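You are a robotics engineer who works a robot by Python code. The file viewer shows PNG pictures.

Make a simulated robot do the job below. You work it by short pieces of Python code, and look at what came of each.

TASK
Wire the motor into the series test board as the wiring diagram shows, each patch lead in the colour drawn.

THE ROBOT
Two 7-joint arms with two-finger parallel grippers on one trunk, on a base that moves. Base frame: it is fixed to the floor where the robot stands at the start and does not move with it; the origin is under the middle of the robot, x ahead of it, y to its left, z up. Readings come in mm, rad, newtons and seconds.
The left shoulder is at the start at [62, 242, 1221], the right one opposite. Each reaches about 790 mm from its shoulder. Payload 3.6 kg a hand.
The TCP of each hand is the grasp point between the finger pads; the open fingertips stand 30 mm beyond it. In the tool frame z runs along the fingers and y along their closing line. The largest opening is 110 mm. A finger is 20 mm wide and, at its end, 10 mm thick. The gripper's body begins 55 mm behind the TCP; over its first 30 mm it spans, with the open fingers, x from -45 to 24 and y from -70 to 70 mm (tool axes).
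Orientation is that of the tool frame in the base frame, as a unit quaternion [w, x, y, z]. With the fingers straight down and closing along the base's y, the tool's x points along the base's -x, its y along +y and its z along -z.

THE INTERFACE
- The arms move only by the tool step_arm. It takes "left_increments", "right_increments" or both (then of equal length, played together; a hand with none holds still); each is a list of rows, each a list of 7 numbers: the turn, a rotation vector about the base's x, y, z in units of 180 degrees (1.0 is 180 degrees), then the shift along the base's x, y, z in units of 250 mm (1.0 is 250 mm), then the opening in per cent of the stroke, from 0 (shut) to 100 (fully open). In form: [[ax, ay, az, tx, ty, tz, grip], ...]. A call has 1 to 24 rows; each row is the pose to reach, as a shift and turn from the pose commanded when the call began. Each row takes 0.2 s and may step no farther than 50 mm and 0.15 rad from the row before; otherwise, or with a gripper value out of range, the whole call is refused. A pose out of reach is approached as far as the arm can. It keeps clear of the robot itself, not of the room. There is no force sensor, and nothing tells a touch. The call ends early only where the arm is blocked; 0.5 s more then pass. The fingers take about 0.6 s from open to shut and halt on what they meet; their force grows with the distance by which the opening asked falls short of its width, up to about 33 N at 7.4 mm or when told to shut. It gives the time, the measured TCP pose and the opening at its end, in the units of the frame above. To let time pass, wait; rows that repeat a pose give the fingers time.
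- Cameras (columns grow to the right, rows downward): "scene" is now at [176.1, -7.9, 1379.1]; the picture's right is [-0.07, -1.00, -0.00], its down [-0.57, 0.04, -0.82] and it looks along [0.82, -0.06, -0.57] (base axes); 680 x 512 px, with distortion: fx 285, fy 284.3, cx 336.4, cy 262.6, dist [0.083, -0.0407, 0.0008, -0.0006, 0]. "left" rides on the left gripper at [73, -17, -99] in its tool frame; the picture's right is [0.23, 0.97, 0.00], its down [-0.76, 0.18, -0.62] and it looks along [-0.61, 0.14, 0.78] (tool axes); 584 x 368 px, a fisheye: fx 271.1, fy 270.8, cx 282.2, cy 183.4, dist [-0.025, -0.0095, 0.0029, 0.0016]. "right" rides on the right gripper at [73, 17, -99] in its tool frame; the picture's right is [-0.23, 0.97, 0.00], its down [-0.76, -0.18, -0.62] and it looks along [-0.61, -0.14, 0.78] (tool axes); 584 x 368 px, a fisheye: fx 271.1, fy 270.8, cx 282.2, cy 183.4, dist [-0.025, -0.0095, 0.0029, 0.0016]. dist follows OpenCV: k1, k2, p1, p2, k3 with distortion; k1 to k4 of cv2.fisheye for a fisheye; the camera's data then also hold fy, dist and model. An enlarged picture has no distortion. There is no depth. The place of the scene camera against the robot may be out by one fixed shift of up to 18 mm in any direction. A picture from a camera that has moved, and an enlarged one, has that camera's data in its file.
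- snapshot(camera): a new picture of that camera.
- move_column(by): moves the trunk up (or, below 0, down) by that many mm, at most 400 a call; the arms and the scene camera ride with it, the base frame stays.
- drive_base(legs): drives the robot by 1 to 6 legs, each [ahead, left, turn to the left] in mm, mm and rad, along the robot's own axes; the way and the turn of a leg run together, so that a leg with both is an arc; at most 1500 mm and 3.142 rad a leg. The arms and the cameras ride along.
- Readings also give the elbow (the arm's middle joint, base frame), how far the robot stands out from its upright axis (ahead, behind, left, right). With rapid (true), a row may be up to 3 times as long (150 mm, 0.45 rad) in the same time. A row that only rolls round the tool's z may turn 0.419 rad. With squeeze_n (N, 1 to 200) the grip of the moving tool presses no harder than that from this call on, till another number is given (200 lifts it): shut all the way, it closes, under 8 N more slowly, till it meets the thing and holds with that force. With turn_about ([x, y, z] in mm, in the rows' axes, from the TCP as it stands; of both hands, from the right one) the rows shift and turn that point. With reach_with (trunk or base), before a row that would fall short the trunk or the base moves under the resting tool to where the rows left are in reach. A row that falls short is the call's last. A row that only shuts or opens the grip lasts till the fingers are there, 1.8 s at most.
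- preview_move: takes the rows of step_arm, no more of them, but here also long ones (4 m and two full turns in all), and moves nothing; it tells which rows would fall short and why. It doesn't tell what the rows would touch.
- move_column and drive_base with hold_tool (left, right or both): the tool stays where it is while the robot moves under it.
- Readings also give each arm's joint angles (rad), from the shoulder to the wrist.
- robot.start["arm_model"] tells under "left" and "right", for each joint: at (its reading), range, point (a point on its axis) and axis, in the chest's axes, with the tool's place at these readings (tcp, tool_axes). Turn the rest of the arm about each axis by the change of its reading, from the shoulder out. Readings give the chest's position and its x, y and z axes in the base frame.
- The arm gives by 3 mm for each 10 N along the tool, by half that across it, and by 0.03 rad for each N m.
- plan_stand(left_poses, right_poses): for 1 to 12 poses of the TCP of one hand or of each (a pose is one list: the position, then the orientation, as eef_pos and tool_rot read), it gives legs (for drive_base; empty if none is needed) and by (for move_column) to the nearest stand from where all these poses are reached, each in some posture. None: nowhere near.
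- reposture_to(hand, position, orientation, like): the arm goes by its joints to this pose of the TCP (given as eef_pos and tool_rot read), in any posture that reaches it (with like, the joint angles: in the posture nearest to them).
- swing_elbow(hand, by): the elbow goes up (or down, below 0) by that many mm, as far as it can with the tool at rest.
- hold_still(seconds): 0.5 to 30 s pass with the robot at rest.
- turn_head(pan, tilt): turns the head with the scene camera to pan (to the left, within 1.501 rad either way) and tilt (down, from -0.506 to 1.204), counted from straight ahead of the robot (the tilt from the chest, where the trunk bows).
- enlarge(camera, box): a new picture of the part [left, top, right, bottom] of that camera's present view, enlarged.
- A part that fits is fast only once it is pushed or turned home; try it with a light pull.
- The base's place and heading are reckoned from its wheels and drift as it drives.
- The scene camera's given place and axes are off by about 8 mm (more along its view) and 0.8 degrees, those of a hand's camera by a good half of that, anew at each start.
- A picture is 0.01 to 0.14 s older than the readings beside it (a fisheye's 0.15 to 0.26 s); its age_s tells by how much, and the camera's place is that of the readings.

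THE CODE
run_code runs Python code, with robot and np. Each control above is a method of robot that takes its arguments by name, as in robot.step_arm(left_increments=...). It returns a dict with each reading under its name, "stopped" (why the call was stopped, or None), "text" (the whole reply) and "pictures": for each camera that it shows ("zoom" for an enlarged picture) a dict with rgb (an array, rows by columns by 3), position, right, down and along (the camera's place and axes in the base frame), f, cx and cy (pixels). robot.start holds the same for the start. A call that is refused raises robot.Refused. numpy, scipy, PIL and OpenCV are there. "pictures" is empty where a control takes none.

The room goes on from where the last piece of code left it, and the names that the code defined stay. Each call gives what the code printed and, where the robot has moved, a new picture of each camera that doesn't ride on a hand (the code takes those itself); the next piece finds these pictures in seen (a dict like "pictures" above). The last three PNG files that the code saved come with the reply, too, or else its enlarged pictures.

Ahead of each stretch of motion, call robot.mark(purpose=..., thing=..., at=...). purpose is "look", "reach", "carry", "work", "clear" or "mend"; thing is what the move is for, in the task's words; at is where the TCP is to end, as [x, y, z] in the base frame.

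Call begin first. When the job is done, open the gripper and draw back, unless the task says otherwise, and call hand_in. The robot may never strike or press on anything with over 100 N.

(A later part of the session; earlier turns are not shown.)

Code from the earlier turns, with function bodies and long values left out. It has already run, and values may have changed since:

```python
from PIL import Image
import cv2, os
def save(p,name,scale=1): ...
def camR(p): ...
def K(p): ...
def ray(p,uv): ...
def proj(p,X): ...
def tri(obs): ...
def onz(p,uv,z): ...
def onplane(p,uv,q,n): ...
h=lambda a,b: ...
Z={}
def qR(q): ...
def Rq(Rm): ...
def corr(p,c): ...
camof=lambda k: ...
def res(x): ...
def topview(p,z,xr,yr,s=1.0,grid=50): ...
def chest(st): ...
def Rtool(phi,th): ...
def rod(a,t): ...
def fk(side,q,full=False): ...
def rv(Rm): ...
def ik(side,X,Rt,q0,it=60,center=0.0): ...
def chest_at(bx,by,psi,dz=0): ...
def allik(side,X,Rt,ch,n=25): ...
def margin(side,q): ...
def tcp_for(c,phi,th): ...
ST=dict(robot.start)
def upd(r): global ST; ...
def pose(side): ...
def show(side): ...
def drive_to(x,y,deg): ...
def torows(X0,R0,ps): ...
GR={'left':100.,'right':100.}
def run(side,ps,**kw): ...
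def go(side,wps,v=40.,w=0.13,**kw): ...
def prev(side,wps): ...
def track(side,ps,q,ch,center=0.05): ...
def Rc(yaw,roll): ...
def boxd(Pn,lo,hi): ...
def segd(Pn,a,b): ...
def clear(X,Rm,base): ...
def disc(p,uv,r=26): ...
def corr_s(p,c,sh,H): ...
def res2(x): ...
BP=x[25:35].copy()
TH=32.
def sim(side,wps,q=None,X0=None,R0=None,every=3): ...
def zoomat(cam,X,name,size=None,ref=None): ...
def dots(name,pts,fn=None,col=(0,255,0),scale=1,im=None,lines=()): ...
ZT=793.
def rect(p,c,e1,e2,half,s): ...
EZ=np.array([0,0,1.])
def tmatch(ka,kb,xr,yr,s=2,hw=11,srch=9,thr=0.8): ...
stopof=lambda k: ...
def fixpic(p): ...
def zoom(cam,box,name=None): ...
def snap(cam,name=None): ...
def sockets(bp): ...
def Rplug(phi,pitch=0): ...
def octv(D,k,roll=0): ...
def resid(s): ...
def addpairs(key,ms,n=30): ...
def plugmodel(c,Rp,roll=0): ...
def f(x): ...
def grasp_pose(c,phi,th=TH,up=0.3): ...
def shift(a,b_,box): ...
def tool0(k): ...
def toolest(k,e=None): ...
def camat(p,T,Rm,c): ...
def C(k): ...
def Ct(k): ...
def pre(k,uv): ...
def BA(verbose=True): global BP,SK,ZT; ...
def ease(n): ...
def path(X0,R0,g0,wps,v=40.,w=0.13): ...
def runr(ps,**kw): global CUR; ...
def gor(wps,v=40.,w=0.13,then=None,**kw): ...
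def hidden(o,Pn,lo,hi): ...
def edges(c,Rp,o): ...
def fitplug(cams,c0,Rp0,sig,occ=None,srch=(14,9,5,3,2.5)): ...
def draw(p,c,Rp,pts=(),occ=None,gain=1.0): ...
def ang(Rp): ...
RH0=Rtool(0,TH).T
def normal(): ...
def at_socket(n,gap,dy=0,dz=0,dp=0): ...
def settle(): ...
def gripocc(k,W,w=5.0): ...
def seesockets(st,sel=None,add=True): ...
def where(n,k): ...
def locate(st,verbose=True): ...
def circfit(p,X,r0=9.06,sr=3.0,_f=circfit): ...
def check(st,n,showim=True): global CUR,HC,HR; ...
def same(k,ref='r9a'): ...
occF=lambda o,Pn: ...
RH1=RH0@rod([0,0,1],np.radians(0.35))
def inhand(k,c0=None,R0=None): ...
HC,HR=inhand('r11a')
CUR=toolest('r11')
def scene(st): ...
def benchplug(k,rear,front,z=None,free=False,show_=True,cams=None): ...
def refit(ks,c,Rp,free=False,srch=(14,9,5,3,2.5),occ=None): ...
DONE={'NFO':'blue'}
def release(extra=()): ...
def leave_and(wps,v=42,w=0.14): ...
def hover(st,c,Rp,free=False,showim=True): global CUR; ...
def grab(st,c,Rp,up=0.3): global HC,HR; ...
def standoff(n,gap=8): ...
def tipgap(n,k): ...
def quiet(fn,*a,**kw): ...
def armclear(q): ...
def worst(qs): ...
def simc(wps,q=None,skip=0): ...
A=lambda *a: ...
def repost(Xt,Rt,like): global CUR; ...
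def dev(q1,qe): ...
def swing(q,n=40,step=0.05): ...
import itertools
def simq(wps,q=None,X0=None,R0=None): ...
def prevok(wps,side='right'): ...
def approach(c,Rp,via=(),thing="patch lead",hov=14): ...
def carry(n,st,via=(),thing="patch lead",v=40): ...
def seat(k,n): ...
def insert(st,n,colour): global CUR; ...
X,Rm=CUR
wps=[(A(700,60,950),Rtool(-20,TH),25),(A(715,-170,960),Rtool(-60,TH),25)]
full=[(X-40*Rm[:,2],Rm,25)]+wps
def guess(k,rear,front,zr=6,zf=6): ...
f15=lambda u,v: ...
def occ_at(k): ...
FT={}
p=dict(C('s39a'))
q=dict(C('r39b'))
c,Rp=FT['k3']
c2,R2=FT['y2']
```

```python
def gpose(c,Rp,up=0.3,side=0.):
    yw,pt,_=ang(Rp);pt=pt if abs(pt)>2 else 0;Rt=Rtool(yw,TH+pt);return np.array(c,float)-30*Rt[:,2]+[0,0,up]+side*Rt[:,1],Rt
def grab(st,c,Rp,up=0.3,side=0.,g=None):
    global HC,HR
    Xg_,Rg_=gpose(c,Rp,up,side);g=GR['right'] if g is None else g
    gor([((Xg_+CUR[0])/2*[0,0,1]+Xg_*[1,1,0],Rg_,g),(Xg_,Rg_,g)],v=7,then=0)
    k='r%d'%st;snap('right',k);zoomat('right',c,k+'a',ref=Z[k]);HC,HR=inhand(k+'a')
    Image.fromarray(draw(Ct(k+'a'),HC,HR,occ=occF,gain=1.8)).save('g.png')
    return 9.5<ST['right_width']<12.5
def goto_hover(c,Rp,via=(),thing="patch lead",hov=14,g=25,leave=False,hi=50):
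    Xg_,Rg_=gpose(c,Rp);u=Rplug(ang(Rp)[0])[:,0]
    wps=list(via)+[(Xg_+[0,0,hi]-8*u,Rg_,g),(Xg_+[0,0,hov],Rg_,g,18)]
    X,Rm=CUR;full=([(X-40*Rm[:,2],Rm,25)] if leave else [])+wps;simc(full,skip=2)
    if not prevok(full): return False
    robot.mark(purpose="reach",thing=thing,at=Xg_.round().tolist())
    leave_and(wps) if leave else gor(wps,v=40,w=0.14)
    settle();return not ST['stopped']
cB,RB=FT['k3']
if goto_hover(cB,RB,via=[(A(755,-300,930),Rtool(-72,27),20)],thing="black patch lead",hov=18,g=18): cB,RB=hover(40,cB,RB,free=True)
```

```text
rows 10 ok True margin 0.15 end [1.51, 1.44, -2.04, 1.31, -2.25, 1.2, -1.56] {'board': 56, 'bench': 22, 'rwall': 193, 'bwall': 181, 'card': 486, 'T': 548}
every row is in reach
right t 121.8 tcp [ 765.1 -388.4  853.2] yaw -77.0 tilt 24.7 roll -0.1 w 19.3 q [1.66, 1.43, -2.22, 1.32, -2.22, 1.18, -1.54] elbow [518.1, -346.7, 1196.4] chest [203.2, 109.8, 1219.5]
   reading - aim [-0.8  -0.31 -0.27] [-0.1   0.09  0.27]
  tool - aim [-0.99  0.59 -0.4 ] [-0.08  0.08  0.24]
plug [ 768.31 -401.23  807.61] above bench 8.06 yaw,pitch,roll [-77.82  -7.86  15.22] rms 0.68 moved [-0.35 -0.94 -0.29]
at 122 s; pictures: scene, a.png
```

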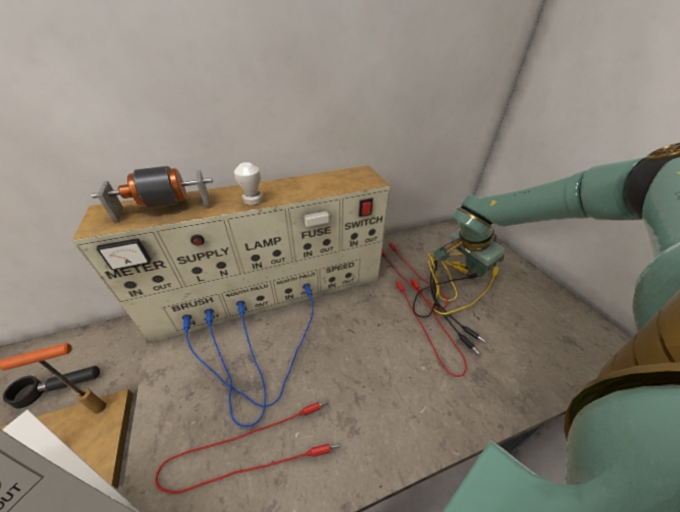

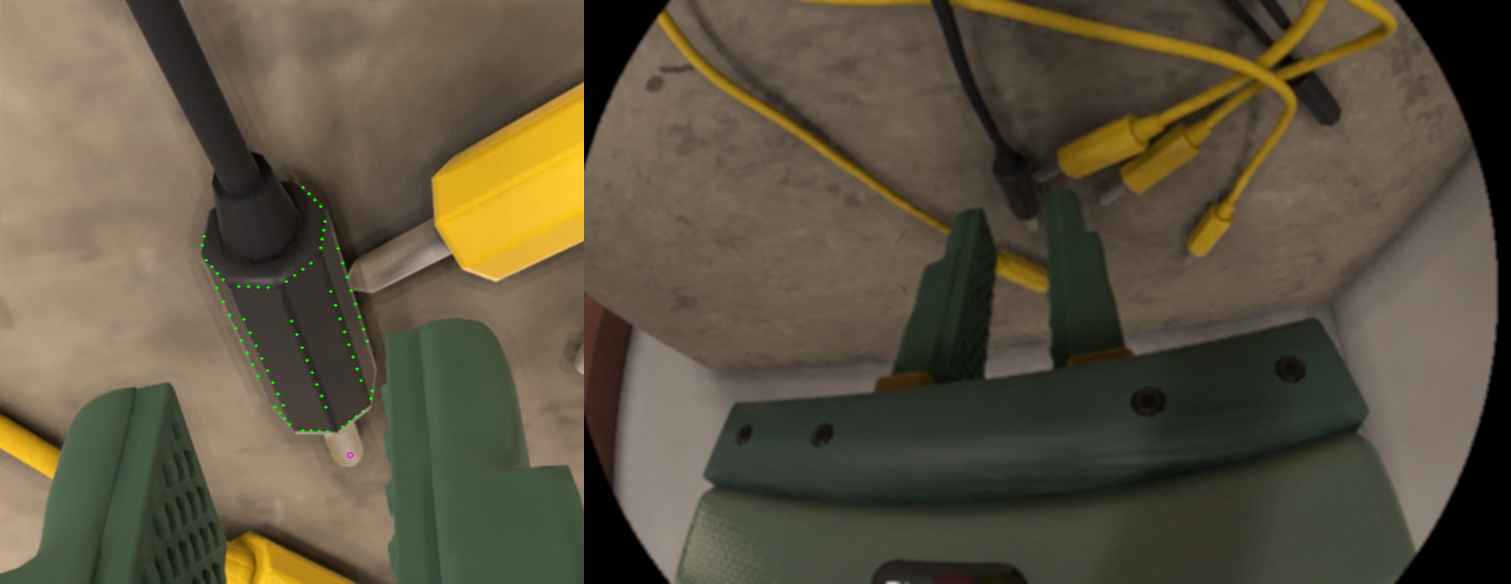

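```python
zoomat('right',FT['y2'][0],'r40b',ref=Z['r40']);c2,R2=refit(['r40b'],*FT['y2'],True,(14,9,5,3,2.5),occ_at('r40'))
def fingerclear(Xg_,Rg_,w,others):
    Pn=np.array([c+Rp@(octv(12,k)+[t,0,0]) for c,Rp in others for k in range(8) for t in(-15,-7,0,7,15)]+[c+Rp@[t,0,2] for c,Rp in others for t in range(16,33,2)])
    Pt=(Pn-Xg_)@Rg_;return [round(boxd(Pt,[-10,lo,-50],[10,hi,30]),1) for lo,hi in((w/2,w/2+10),(-w/2-10,-w/2))]
for up,side in((0.3,0),(0.3,-1.5),(1.0,-1.5),(1.0,-2.2)): print(up,side,fingerclear(*gpose(cB,RB,up,side),19.3,[(c2,R2),FT['y3']]))
```

```text
plug [ 795.53 -378.57  810.83] above bench 11.27 yaw,pitch,roll [-130.16  -15.74  -11.96] rms 0.47
0.3 0 [np.float64(0.0), np.float64(17.2)]
0.3 -1.5 [np.float64(0.0), np.float64(18.6)]
1.0 -1.5 [np.float64(0.0), np.float64(18.8)]
1.0 -2.2 [np.float64(0.0), np.float64(19.5)]
at 122 s; pictures: 383_zoom.png
```

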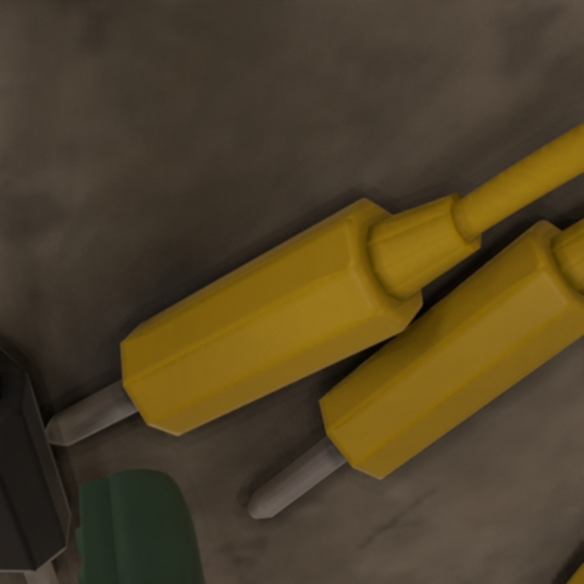

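```python
Rk=Rplug(*ang(RB)[:2])
print('front corners',np.array([Rk.T@(c2+R2@(octv(12,k)+[15,0,0])-cB) for k in range(8)]).round(1).tolist())
print('pin top',np.array([Rk.T@(c2+R2@[t,0,2]-cB) for t in(16,20,24,28,32)]).round(1).tolist())
for back in(-2,0,2):
  for up in(0.3,1.0,1.8):
    Xg_,Rg_=gpose(cB-back*RB[:,0],RB,up,-2.2);print(back,up,fingerclear(Xg_,Rg_,19.3,[(c2,R2)])[0],fingerclear(Xg_+0.8*Rg_[:,1],Rg_,17,[(c2,R2)])[0],end=' | ')
```

```text
front corners [[-2.3, 23.6, -0.1], [-4.3, 21.1, 3.7], [-8.1, 17.9, 4.2], [-11.5, 15.9, 1.2], [-12.4, 16.3, -3.7], [-10.5, 18.8, -7.5], [-6.7, 22.0, -8.0], [-3.3, 24.0, -4.9]]
pin top [[-6.4, 19.0, -0.1], [-3.9, 16.0, -0.9], [-1.4, 12.9, -1.6], [1.1, 9.9, -2.4], [3.5, 6.8, -3.1]]
-2 0.3 0.0 0.0 | -2 1.0 0.0 0.0 | -2 1.8 0.0 0.0 | 0 0.3 0.0 0.0 | 0 1.0 0.0 0.0 | 0 1.8 0.0 0.0 | 2 0.3 0.0 0.0 | 2 1.0 0.0 0.0 | 2 1.8 0.0 0.0 |
at 122 s; pictures: none, as the robot has not moved
```

```python
print(grab(41,cB,RB,up=0.9,side=-2.7))
Image.fromarray(np.hstack([np.array(Image.open('g.png')),cv2.resize(Z['r41']['rgb'],(927,584),interpolation=cv2.INTER_CUBIC)])).save('a.png');os.remove('g.png')
```

```text
right t 124.0 tcp [ 766.9 -387.   843. ] yaw -77.7 tilt 24.3 roll 0.6 w 0.0 q [1.61, 1.4, -2.21, 1.28, -2.17, 1.12, -1.52] elbow [522.6, -340.9, 1195.3] chest [202.7, 110.3, 1217.8]
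   reading - aim [3.82 2.81 7.11] [-0.02 -0.61  0.15]
in hand [ 0.06  0.03 30.38] yaw,pitch,roll [0.35 0.16 0.59] rms 0.76 tip [-27.97   0.23  47.79]
False
at 124 s; pictures: scene, a.png
```

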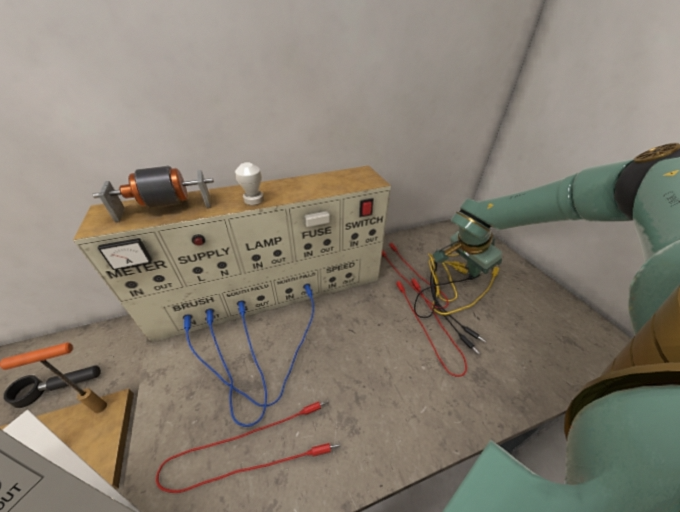

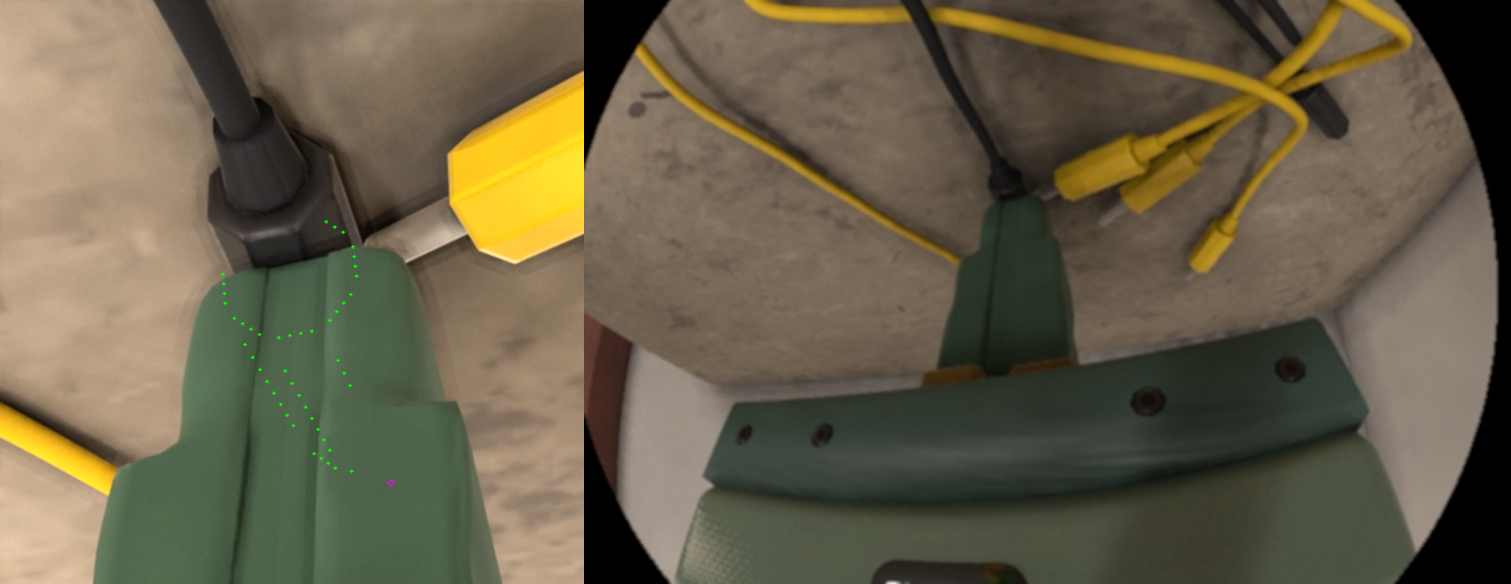

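```python
X,Rm=CUR;X1=X+[3,2.3,5.0];ty=Rm[:,1]
robot.mark(purpose="mend",thing="black plug beside a yellow one",at=(X1-14*ty).round().tolist())
runr([(X1,Rm,0),(X1-4*ty,Rm,0),(X1-9*ty,Rm,0),(X1-14*ty,Rm,0),(X1-14*ty+[0,0,5],Rm,0),(X1-12*ty+[0,0,12],Rm,20),(X1-11*ty+[0,0,14],Rm,24),(X1-11*ty+[0,0,14],Rm,24)]);settle()
snap('right','r42');zoomat('right',cB-10*ty,'r42a',ref=Z['r42'])
Image.fromarray(np.hstack([draw(C('r42a'),cB-10*ty,RB,gain=1.5),cv2.resize(Z['r42']['rgb'],(927,584),interpolation=cv2.INTER_CUBIC)])).save('a.png')
```

```text
right t 126.1 tcp [ 756.3 -390.6  854.8] yaw -77.7 tilt 24.2 roll 0.4 w 26.5 q [1.65, 1.47, -2.19, 1.36, -2.25, 1.19, -1.53] elbow [505.3, -355.9, 1200.0] chest [202.1, 109.7, 1219.4]
   reading - aim [ 0.97 -0.77 -0.09] [ 0.04 -0.36  0.1 ]
at 127 s; pictures: scene, a.png
```

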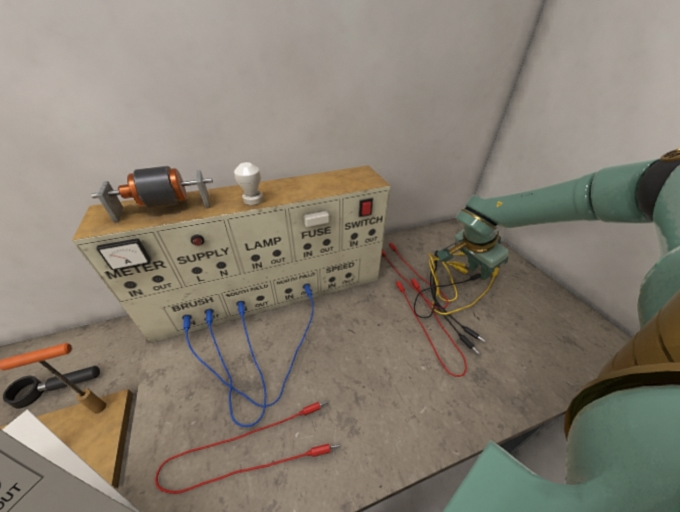

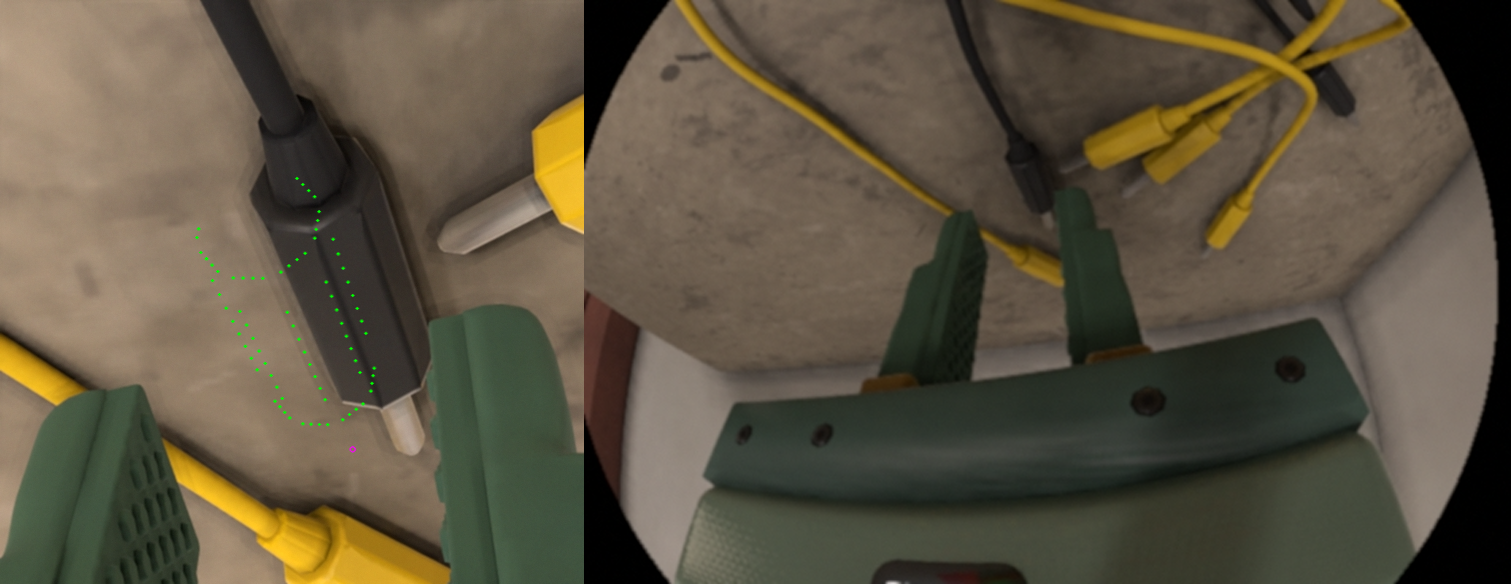

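```python
c,Rp=guess('r42a',(315,180),(383,355));Rp=Rp@rod([1,0,0],0.2)
c,Rp,e=fitplug([C('r42a')],c,Rp,[3,3,0.7,20,4,5],occ_at('r42'),(16,10,6,4,3,2.5));print(c,c[2]-ZT,ang(Rp),e)
zoomat('right',c2,'r42b',ref=Z['r42']);c2,R2=refit(['r42b'],c2,R2,True,(14,9,5,3,2.5),occ_at('r42'))
Image.fromarray(draw(C('r42a'),c,Rp,occ=occ_at('r42'),gain=1.6)).save('a.png')
Rk=Rplug(*ang(Rp)[:2])
print('front corners',np.array([Rk.T@(c2+R2@(octv(12,k)+[15,0,0])-c) for k in range(8)]).round(1).tolist())
print('pin top',np.array([Rk.T@(c2+R2@[t,0,2]-c) for t in(16,20,24,28,32)]).round(1).tolist())
for fw in(0,-2):
  for up,side in((0.3,0),(0.6,-0.8)): print(fw,up,side,fingerclear(*gpose(c+fw*Rp[:,0],Rp,up,side),19.3,[(c2,R2)]))
```

```text
[ 764.82 -402.52  804.63] 5.081498398201461 [-75.43  -0.49  26.14] 0.6027534711707031
plug [ 796.09 -378.56  809.77] above bench 10.21 yaw,pitch,roll [-130.4   -15.97  -10.16] rms 0.47
front corners [[-1.6, 27.8, 2.3], [-3.3, 25.3, 6.2], [-7.2, 22.3, 7.1], [-11.0, 20.6, 4.3], [-12.5, 21.1, -0.4], [-10.8, 23.7, -4.3], [-6.9, 26.7, -5.2], [-3.1, 28.4, -2.4]]
pin top [[-5.9, 23.5, 2.6], [-3.7, 20.3, 1.5], [-1.5, 17.2, 0.4], [0.7, 14.0, -0.7], [3.0, 10.9, -1.8]]
0 0.3 0 [np.float64(0.0), np.float64(20.8)]
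0 0.6 -0.8 [np.float64(0.0), np.float64(21.6)]
-2 0.3 0 [np.float64(0.0), np.float64(21.0)]
-2 0.6 -0.8 [np.float64(0.0), np.float64(21.8)]
at 127 s; pictures: a.png
```

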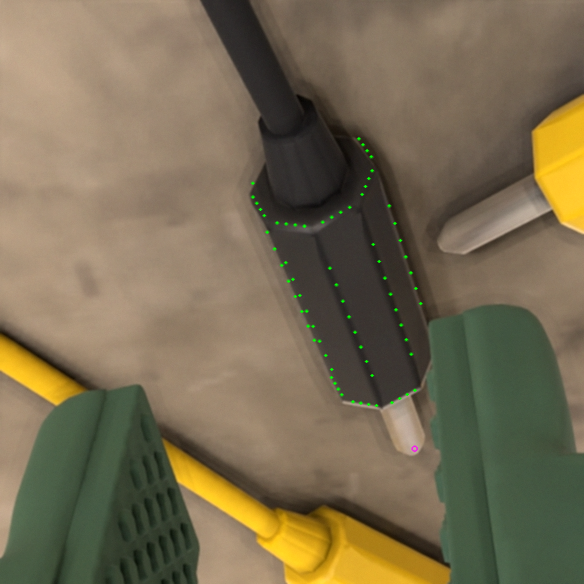

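```python
ROLL=[0.]
def inhand(k,c0=None,R0=None):
    c0=np.array([-0.3,0.03,30.0]) if c0 is None else np.array([c0[0],0.03,c0[2]])
    ro=ROLL[0] if ST['right_width']>11.25 else 0
    c,Rp,e=fitplug([Ct(k)],c0,RH1@rod([1,0,0],np.radians(ro)),[2,0.03,2,3 if ro==0 else 8,3,0.1],occF)
    print('in hand',c,'yaw,pitch,roll',ang(RH0.T@Rp),'rms %.2f'%e,'tip',c+33*Rp[:,0]);return c,Rp
o=C('r42a')['position'];cB=o+(c-o)*(ZT+6.0-o[2])/(c[2]-o[2]);RB=Rp;print(cB);ROLL[0]=24
CUR=toolest('r42');Xg_,Rg_=gpose(cB-2*RB[:,0],RB,0.6,-0.3)
robot.mark(purpose="reach",thing="black patch lead",at=Xg_.round().tolist())
gor([(Xg_+[0,0,14],Rg_,18.5),(Xg_,Rg_,18.5)],v=6)
lag=pose('right')[0]-CUR[0]
if lag[2]<2.8:
    runr([(Xg_,Rg_,0)])
    snap('right','r43');zoomat('right',cB,'r43a',ref=Z['r43']);HC,HR=inhand('r43a',A(-2,0,31))
    Image.fromarray(np.hstack([draw(Ct('r43a'),HC,HR,occ=occF,gain=1.8),cv2.resize(Z['r43']['rgb'],(927,584),interpolation=cv2.INTER_CUBIC)])).save('a.png')
```

```text
[ 764.73 -401.52  805.55]
right t 128.0 tcp [ 760.9 -385.7  833.1] yaw -75.7 tilt 32.2 roll -0.2 w 20.0 q [1.57, 1.38, -2.23, 1.36, -2.4, 1.18, -1.34] elbow [526.7, -335.6, 1189.9] chest [202.1, 109.7, 1219.4]
   reading - aim [ 0.96 -1.43  1.49] [-0.21  0.11 -0.24]
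right t 128.6 tcp [ 760.6 -386.2  832.8] yaw -75.7 tilt 32.2 roll -0.2 w 11.3 q [1.57, 1.38, -2.23, 1.36, -2.4, 1.18, -1.34] elbow [527.7, -338.2, 1190.3] chest [202.0, 109.7, 1219.4]
   reading - aim [ 0.66 -1.93  1.19] [-0.21  0.11 -0.24]
in hand [-0.16  0.36 30.76] yaw,pitch,roll [ 1.07 -1.67 22.09] rms 0.66 tip [-27.62   0.98  49.06]
at 129 s; pictures: scene, a.png
```

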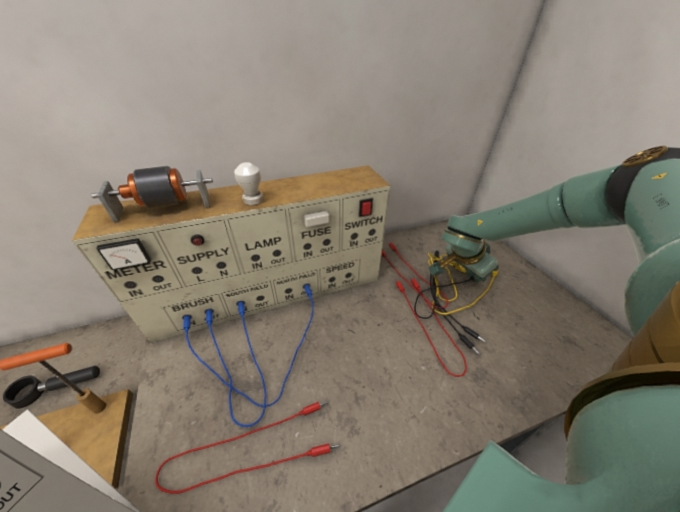

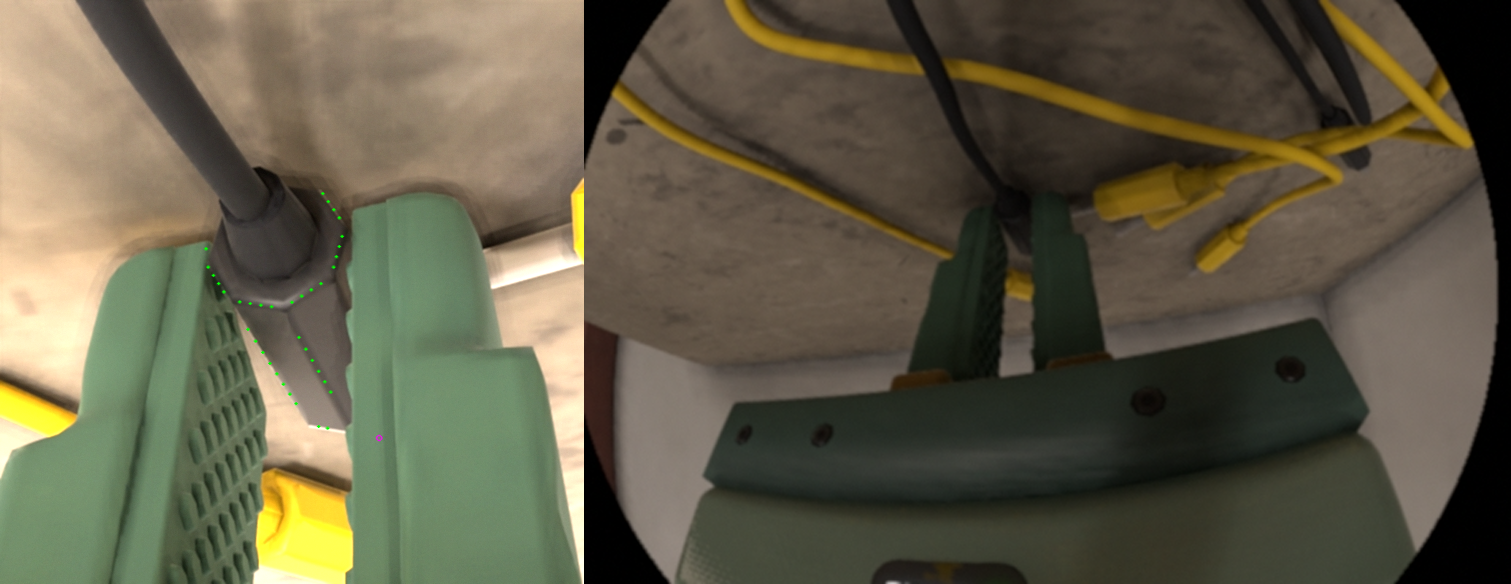

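```python
X,Rm=CUR
wps=[(X+[-5,0,55],Rm,0,22),(A(680,-270,915),Rtool(-45,TH),0),(A(640,-100,905),Rtool(-25,TH),0),(A(605,80,905),Rtool(-10,TH),0),(A(610,170,915),Rtool(5,TH),0)]
simc(wps,skip=2)
if prevok(wps):
    robot.mark(purpose="carry",thing="black patch lead out of the heap",at=wps[-1][0].tolist())
    gor(wps,v=36,w=0.14)
    scene(44);zoom('scene',[350,230,520,370],'s44a');save(Z['s44a'],'a.png',1.4)
```

```text
rows 20 ok False margin 0.00 end [-1.15, 2.57, 0.84, 2.25, -2.66, 1.38, -1.3] {'board': 106, 'bench': 56, 'rwall': 192, 'bwall': 194, 'card': 168, 'T': 248}
right hand would fall short: row 4, 5 (row 4: joint 1, 2 at its end (1 is at the shoulder); short by 59.0 mm and 0.087 rad; another posture of the arm reaches the last pose; with reach_with the robot looks for a place from which the rows are in reach)
at 129 s; pictures: scene
```

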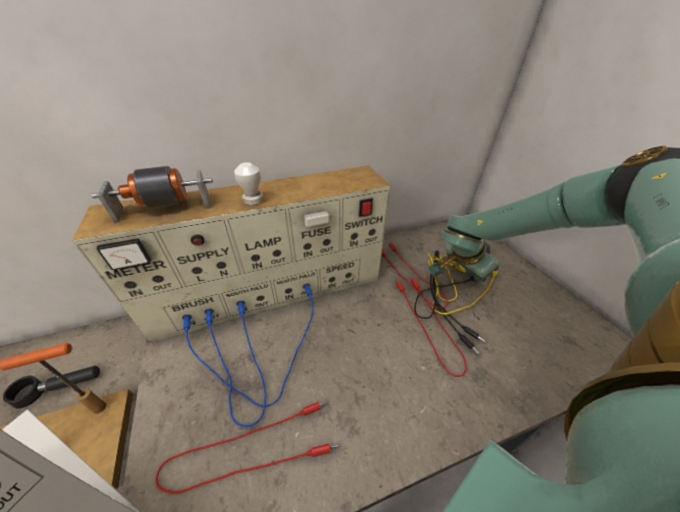

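```python
def score(wps,q=None):
    qs_,ok=simq(wps,q);m=min(margin('right',a) for a in qs_);std=qs_[-1][1]<1.5 and qs_[-1][0]>0.6
    return (m if ok and std else -1),qs_[-1]
res_=[]
for x2,yw,th in itertools.product((660,700),(-70,-45,-20),(15,32,50)):
    wps=[(X+[-5,0,55],Rm,0,22),(A(x2+30,-270,915),Rtool(min(yw,-45),(th+TH)/2),0),(A(x2,-100,910),Rtool(yw,th),0),(A(x2-40,80,905),Rtool(yw/2,(th+TH)/2),0),(A(615,170,915),Rtool(5,TH),0)]
    m,q=score(wps);print((x2,yw,th,round(float(m),2)),end=' ')
```

```text
(660, -70, 15, 0.18) (660, -70, 32, 0.03) (660, -70, 50, -1.0) (660, -45, 15, 0.15) (660, -45, 32, -1.0) (660, -45, 50, -1.0) (660, -20, 15, 0.09) (660, -20, 32, -1.0) (660, -20, 50, -1.0) (700, -70, 15, 0.17) (700, -70, 32, 0.11) (700, -70, 50, 0.0) (700, -45, 15, 0.15) (700, -45, 32, 0.0) (700, -45, 50, -1.0) (700, -20, 15, 0.11) (700, -20, 32, -1.0) (700, -20, 50, -1.0)
at 129 s; pictures: none, as the robot has not moved
```

```python
wps=[(X+[-5,0,55],Rm,0,22),(A(705,-270,920),Rtool(-50,22),0),(A(670,-100,915),Rtool(-45,15),0),(A(630,80,910),Rtool(-22,23),0),(A(615,170,915),Rtool(5,TH),0)]
simc(wps,skip=2)
if prevok(wps):
    robot.mark(purpose="carry",thing="black patch lead out of the heap",at=wps[-1][0].tolist())
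    gor(wps,v=36,w=0.14)
    scene(44);zoom('scene',[350,230,520,370],'s44a');save(Z['s44a'],'a.png',1.4)
```

```text
rows 21 ok True margin 0.15 end [1.86, 0.33, -2.26, 2.09, -2.7, 1.54, -1.25] {'board': 88, 'bench': 56, 'rwall': 195, 'bwall': 194, 'card': 100, 'T': 198}
every row is in reach
right t 133.3 tcp [615.  169.6 914.9] yaw 4.6 tilt 32.1 roll -0.1 w 11.3 q [1.71, 0.41, -2.11, 2.08, -2.83, 1.71, -1.42] elbow [633.4, -62.2, 1212.1] chest [200.9, 110.4, 1223.2]
   reading - aim [ 0.  -0.4 -0.1] [-0.13 -0.09 -0.39]
at 134 s; pictures: scene, a.png
```

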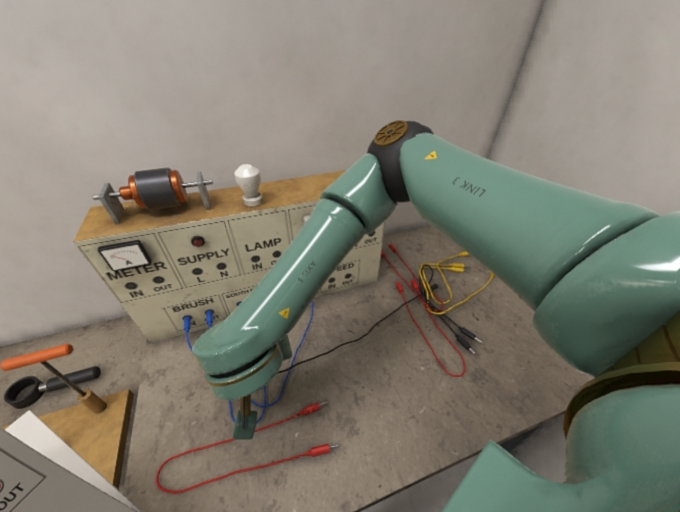

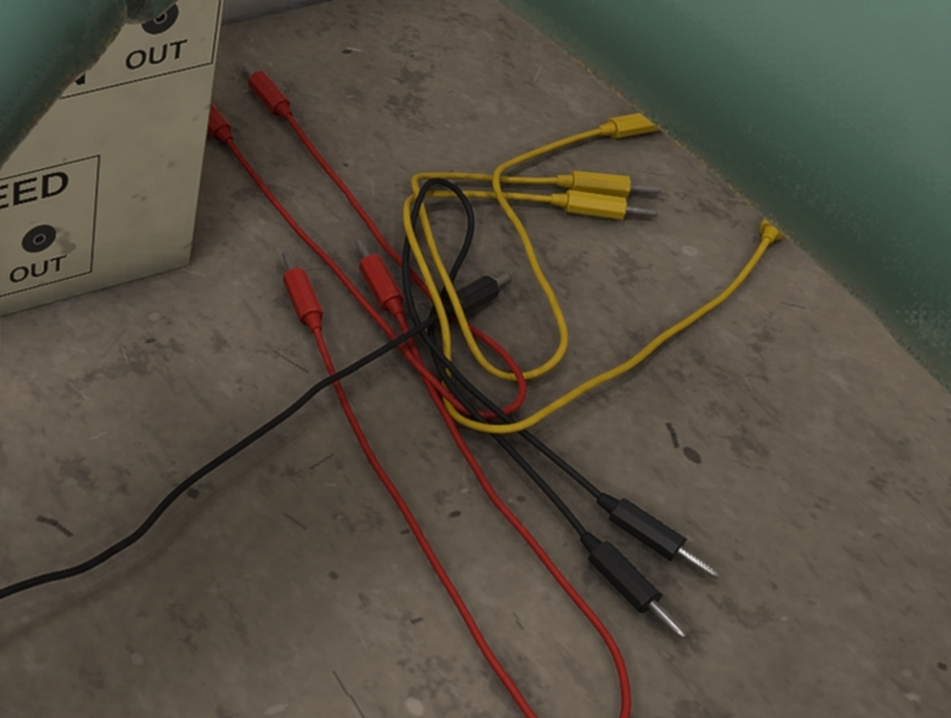

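```python
wps=[(A(665,265,945),Rtool(5,TH),0),(A(685,275,1080),Rtool(5,TH),0),(A(690,245,1200),Rtool(0,TH),0),(A(685,210,1290),Rtool(-5,TH),0)]
simc(wps)
if prevok(wps):
    robot.mark(purpose="carry",thing="black patch lead out of the heap",at=wps[-1][0].tolist())
    gor(wps,v=36,w=0.14)
    scene(45);zoom('scene',[320,230,520,390],'s45a');save(Z['s45a'],'a.png',1.4)
```

```text
rows 14 ok True margin 0.12 end [2.46, 0.33, -1.88, 1.54, -2.06, 1.98, -2.17] {'board': 78, 'bench': 90, 'rwall': 503, 'bwall': 238, 'card': 60, 'T': 111}
every row is in reach
right t 136.9 tcp [ 687.9  210.8 1293.6] yaw -5.0 tilt 31.8 roll -0.0 w 11.3 q [2.43, 0.33, -1.82, 1.52, -2.12, 2.05, -2.22] elbow [562.0, -68.0, 1419.4] chest [202.5, 109.9, 1220.2]
   reading - aim [2.9 0.8 3.6] [ 0.01  0.17 -0.01]
at 137 s; pictures: scene, a.png
```

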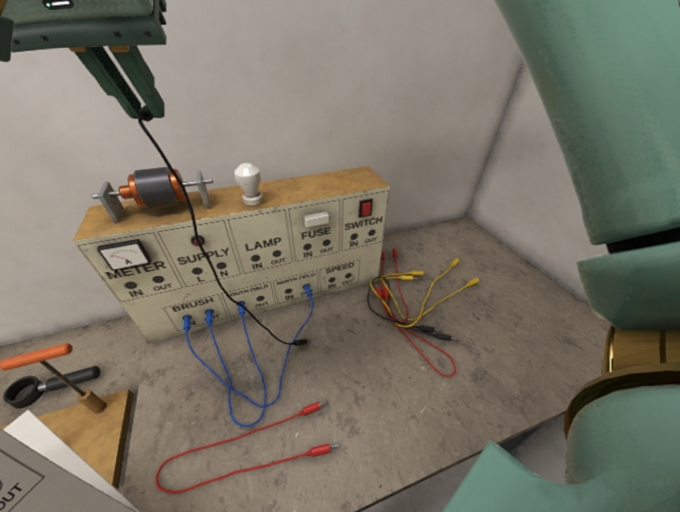

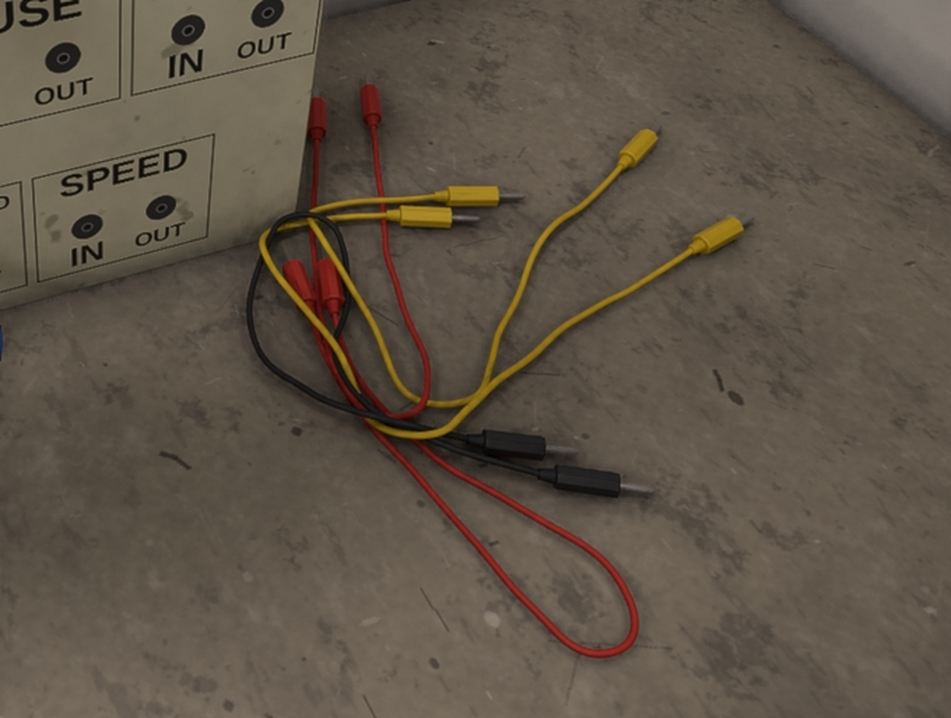

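```python
zoom('scene',[245,300,358,385],'s45b');zoomat('scene',CUR[0]+CUR[1]@HC,'s45c',ref=Z['s45'])
snap('right','r45');zoomat('right',CUR[0]+CUR[1]@HC,'r45a',ref=Z['r45']);HC,HR=inhand('r45a',HC)
Image.fromarray(np.hstack([Z['s45b']['rgb'],(255*(Z['s45c']['rgb']/255.)**.7).astype(np.uint8),draw(Ct('r45a'),HC,HR,occ=occF,gain=1.8)[:513]])).save('a.png')
```

```text
in hand [-0.87  0.2  31.64] yaw,pitch,roll [ 0.78 -1.01 23.53] rms 0.42 tip [-28.54   0.65  49.62]
at 137 s; pictures: a.png
```

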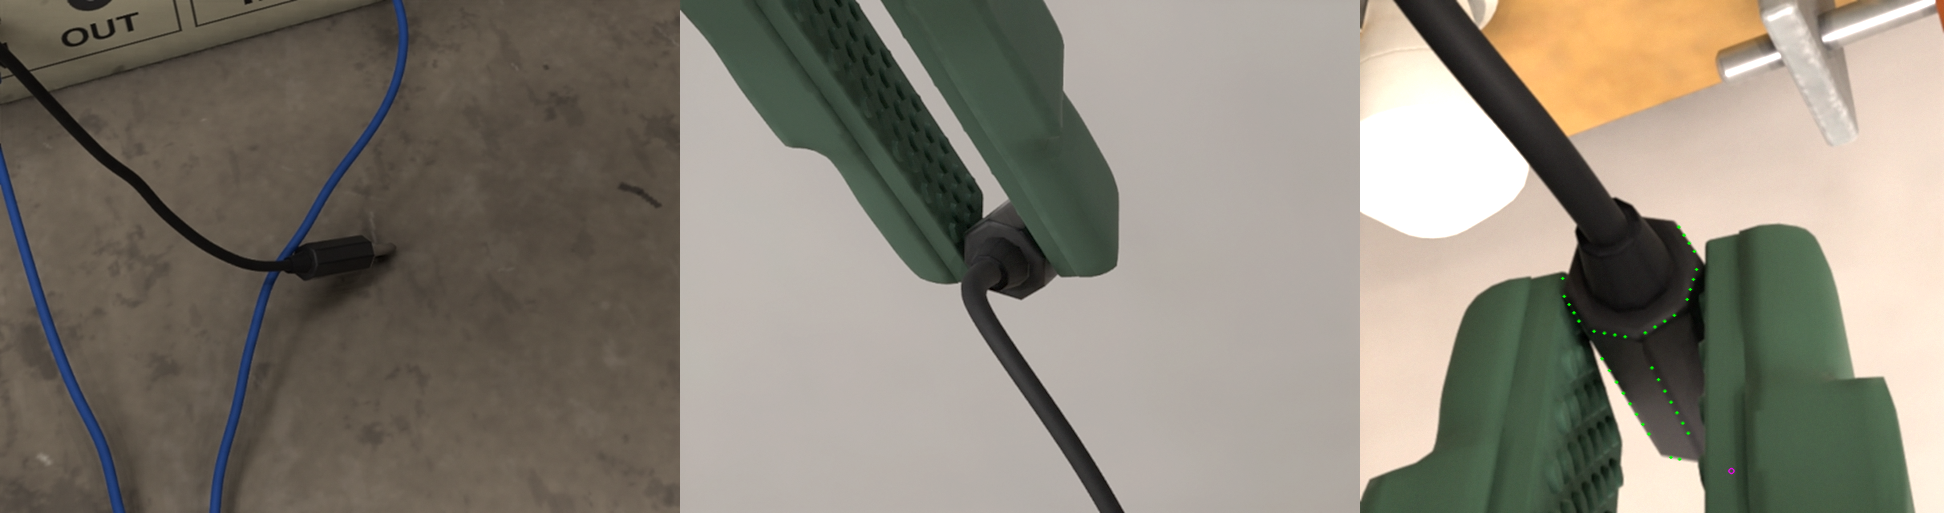

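```python
best=None
for yw,th in itertools.product((-15,-35),(32,50)):
    wps=[(A(685,150,1385),Rtool(-10,(th+32)/2),0),(A(670,-10,1400),Rtool(yw,th),0,30),(A(665,-50,1365),Rtool(yw,th),0,22),(A(670,20,1285),Rtool(yw,(th+32)/2),0,28),(A(680,110,1170),Rtool(-5,TH),0),(A(690,152,980),Rtool(5,TH),0)]+standoff('SFO')
    m,q=score(wps);print(yw,th,round(float(m),2))
    if best is None or m>best[0]: best=(m,wps)
wps=best[1];simc(wps)
if best[0]>0.02 and prevok(wps):
    robot.mark(purpose="carry",thing="black patch lead to SOUTH FIELD OUT",at=wps[-1][0].round().tolist())
    gor(wps,v=38,w=0.14);settle();o=check(46,'SFO')
```

```text
-15 32 0.1
-15 50 0.08
-35 32 0.04
-35 50 0.0
rows 30 ok True margin 0.10 end [1.72, 0.47, -2.23, 1.71, -2.66, 1.26, -1.49] {'board': 33, 'bench': 45, 'rwall': 301, 'bwall': 197, 'card': 153, 'T': 205}
every row is in reach
right t 144.6 tcp [740.  155.8 876.3] yaw 4.1 tilt 33.1 roll -0.2 w 11.3 q [1.58, 0.54, -2.03, 1.71, -2.78, 1.41, -1.66] elbow [634.7, -105.3, 1174.9] chest [202.4, 109.8, 1220.2]
   reading - aim [0.49 0.71 0.62] [-0.15 -0.13  0.06]
in hand [-1.24  0.12 32.09] yaw,pitch,roll [ 0.71 -0.84 23.65] rms 0.54 tip [-28.97   0.53  49.98]
   BI [-0.64  0.56] r 9.05 seen 0.71
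   BO [-0.38  0.54] r 9.09 seen 0.67
   SFI [-0.04  0.48] r 9.07 seen 0.60
   NFI [0.74 0.46] r 9.07 seen 0.92
   NFO [1.02 0.39] r 9.06 seen 0.67
   PI [1.55 0.4 ] r 9.00 seen 0.94
   PO [1.98 0.4 ] r 8.97 seen 0.93
  located by 7 sockets [-1.09 -0.17 -0.02] [-0.04  0.   -0.04] rms 0.29
tip from SFO : gap 7.92 left 0.03 up 0.85 | yaw err -0.15 pitch 0.26
  tool - aim [-0.54  0.3   0.84] [-0.24 -0.11 -0.08]
at 145 s; pictures: scene, a.png
```

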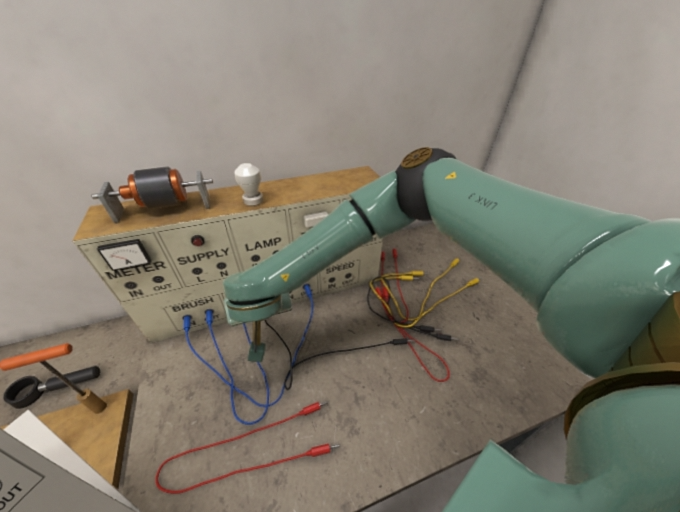

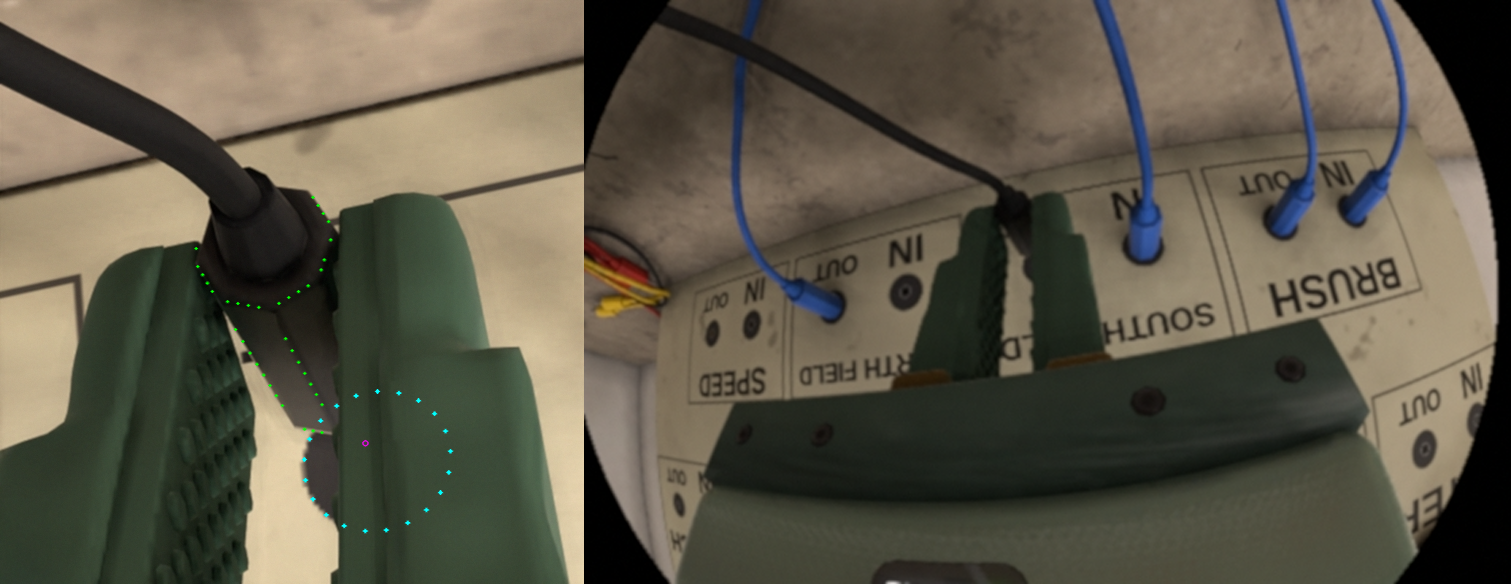

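```python
ok=insert(46,'SFO','black')
scene(49);g=onz(C('s49'),(400,342),ZT+6);zoomat('scene',g,'s49a',ref=Z['s49']);save(Z['s49a'],'b.png')
```

```text
tip from SFO : gap -5.74 left 0.27 up 0.57 | yaw err -0.01 pitch -0.16
tip from SFO : gap -17.32 left 0.13 up 0.54 | yaw err -0.03 pitch -0.81
  pressed by 6.3, seat 6.05
tip from SFO : gap -17.29 left 0.07 up 0.77 | yaw err -0.12 pitch 0.15
  tool - aim [0.48 0.26 0.62] [-0.07  0.37  0.12]
  seat 6.00
HOME t 149.1 None
at 149 s; pictures: scene, a.png, b.png
```

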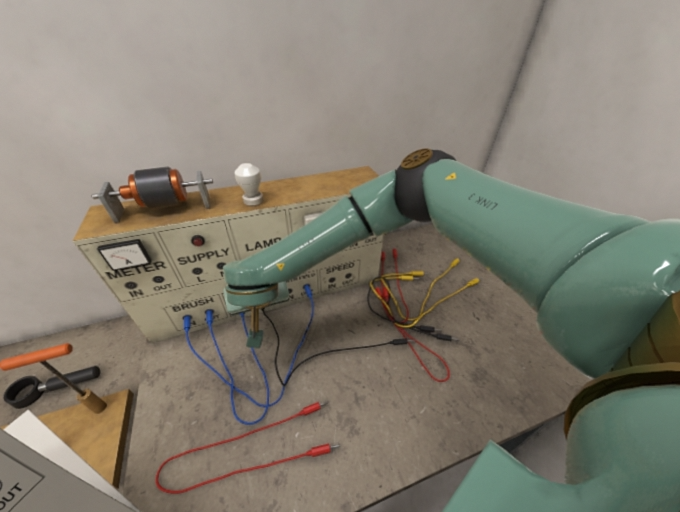

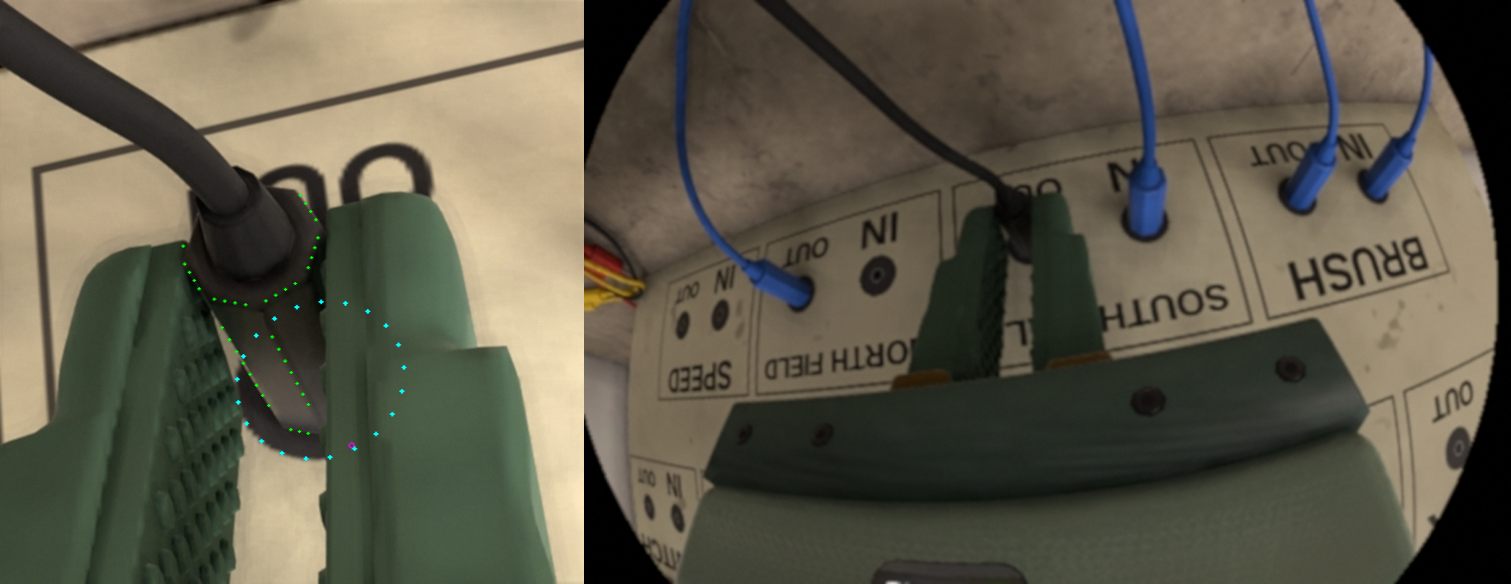

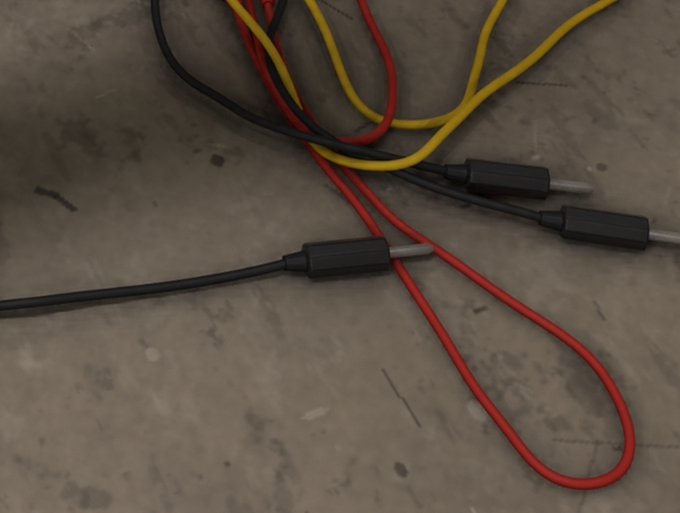

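```python
nb=normal();lf=np.cross(EZ,nb);P0=A(BP[0],BP[1],0)
def standout(k,back,front):
    B=onplane(C(k),back,P0,nb);F=onz(C(k),front,B[2]);return 'left %.0f, %.0f above the sockets, out %.1f'%((B-P0)@lf,B[2]-BP[3],-(F-P0)@nb)
print('meter',standout('s5a',(203,100),(204,116)),'|',standout('s5a',(52,127),(49,144)))
for nm,obs_ in dict(fuse=[('s5b',(349,124)),('r5a',(385,412))],switch=[('s5b',(542,80)),('r5a',(129,392))]).items():
    F=tri([(C(k),uv) for k,uv in obs_]);print(nm,(F[0]-P0)@lf,F[0][2]-BP[3],-(F[0]-P0)@nb,F[1])
cB,RB=benchplug('s49a',(308,261),(386,252),free=True);ROLL[0]=ang(RB)[2]
if goto_hover(cB,RB,via=[(A(660,60,925),Rtool(-45,25),25)],thing="black patch lead, other plug",leave=True): cB,RB=hover(50,cB,RB,free=True)
```

```text
meter left 192, 92 above the sockets, out 12.6 | left 248, 93 above the sockets, out 12.4
fuse -110.68777881019396 70.72351602455399 13.894972116615026 [0.59 0.59]
switch -220.09095488759087 70.43116193366689 9.815108268280731 [0.31 0.31]
plug [ 631.88 -121.96  805.33] above bench 5.78 yaw,pitch,roll [-100.67   -0.13   -5.32] rms 0.34
rows 19 ok True margin 0.17 end [1.53, 0.98, -2.1, 1.88, -2.44, 1.87, -0.52] {'board': 48, 'bench': 14, 'rwall': 327, 'bwall': 212, 'card': 178, 'T': 218}
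every row is in reach
right t 153.8 tcp [ 636.1 -107.8  844.9] yaw -100.7 tilt 32.1 roll -0.0 w 26.4 q [1.44, 1.01, -1.97, 1.88, -2.53, 1.95, -0.59] elbow [600.0, -248.3, 1161.8] chest [202.9, 109.3, 1220.5]
   reading - aim [ 1.28 -1.46 -0.17] [-0.08  0.05 -0.06]
  tool - aim [ 1.34 -1.24  0.41] [0.08 0.02 0.05]
plug [ 632.65 -120.96  806.25] above bench 6.70 yaw,pitch,roll [-99.35  -1.32   1.63] rms 0.55 moved [0.77 0.99 0.92]
at 154 s; pictures: scene, a.png
```

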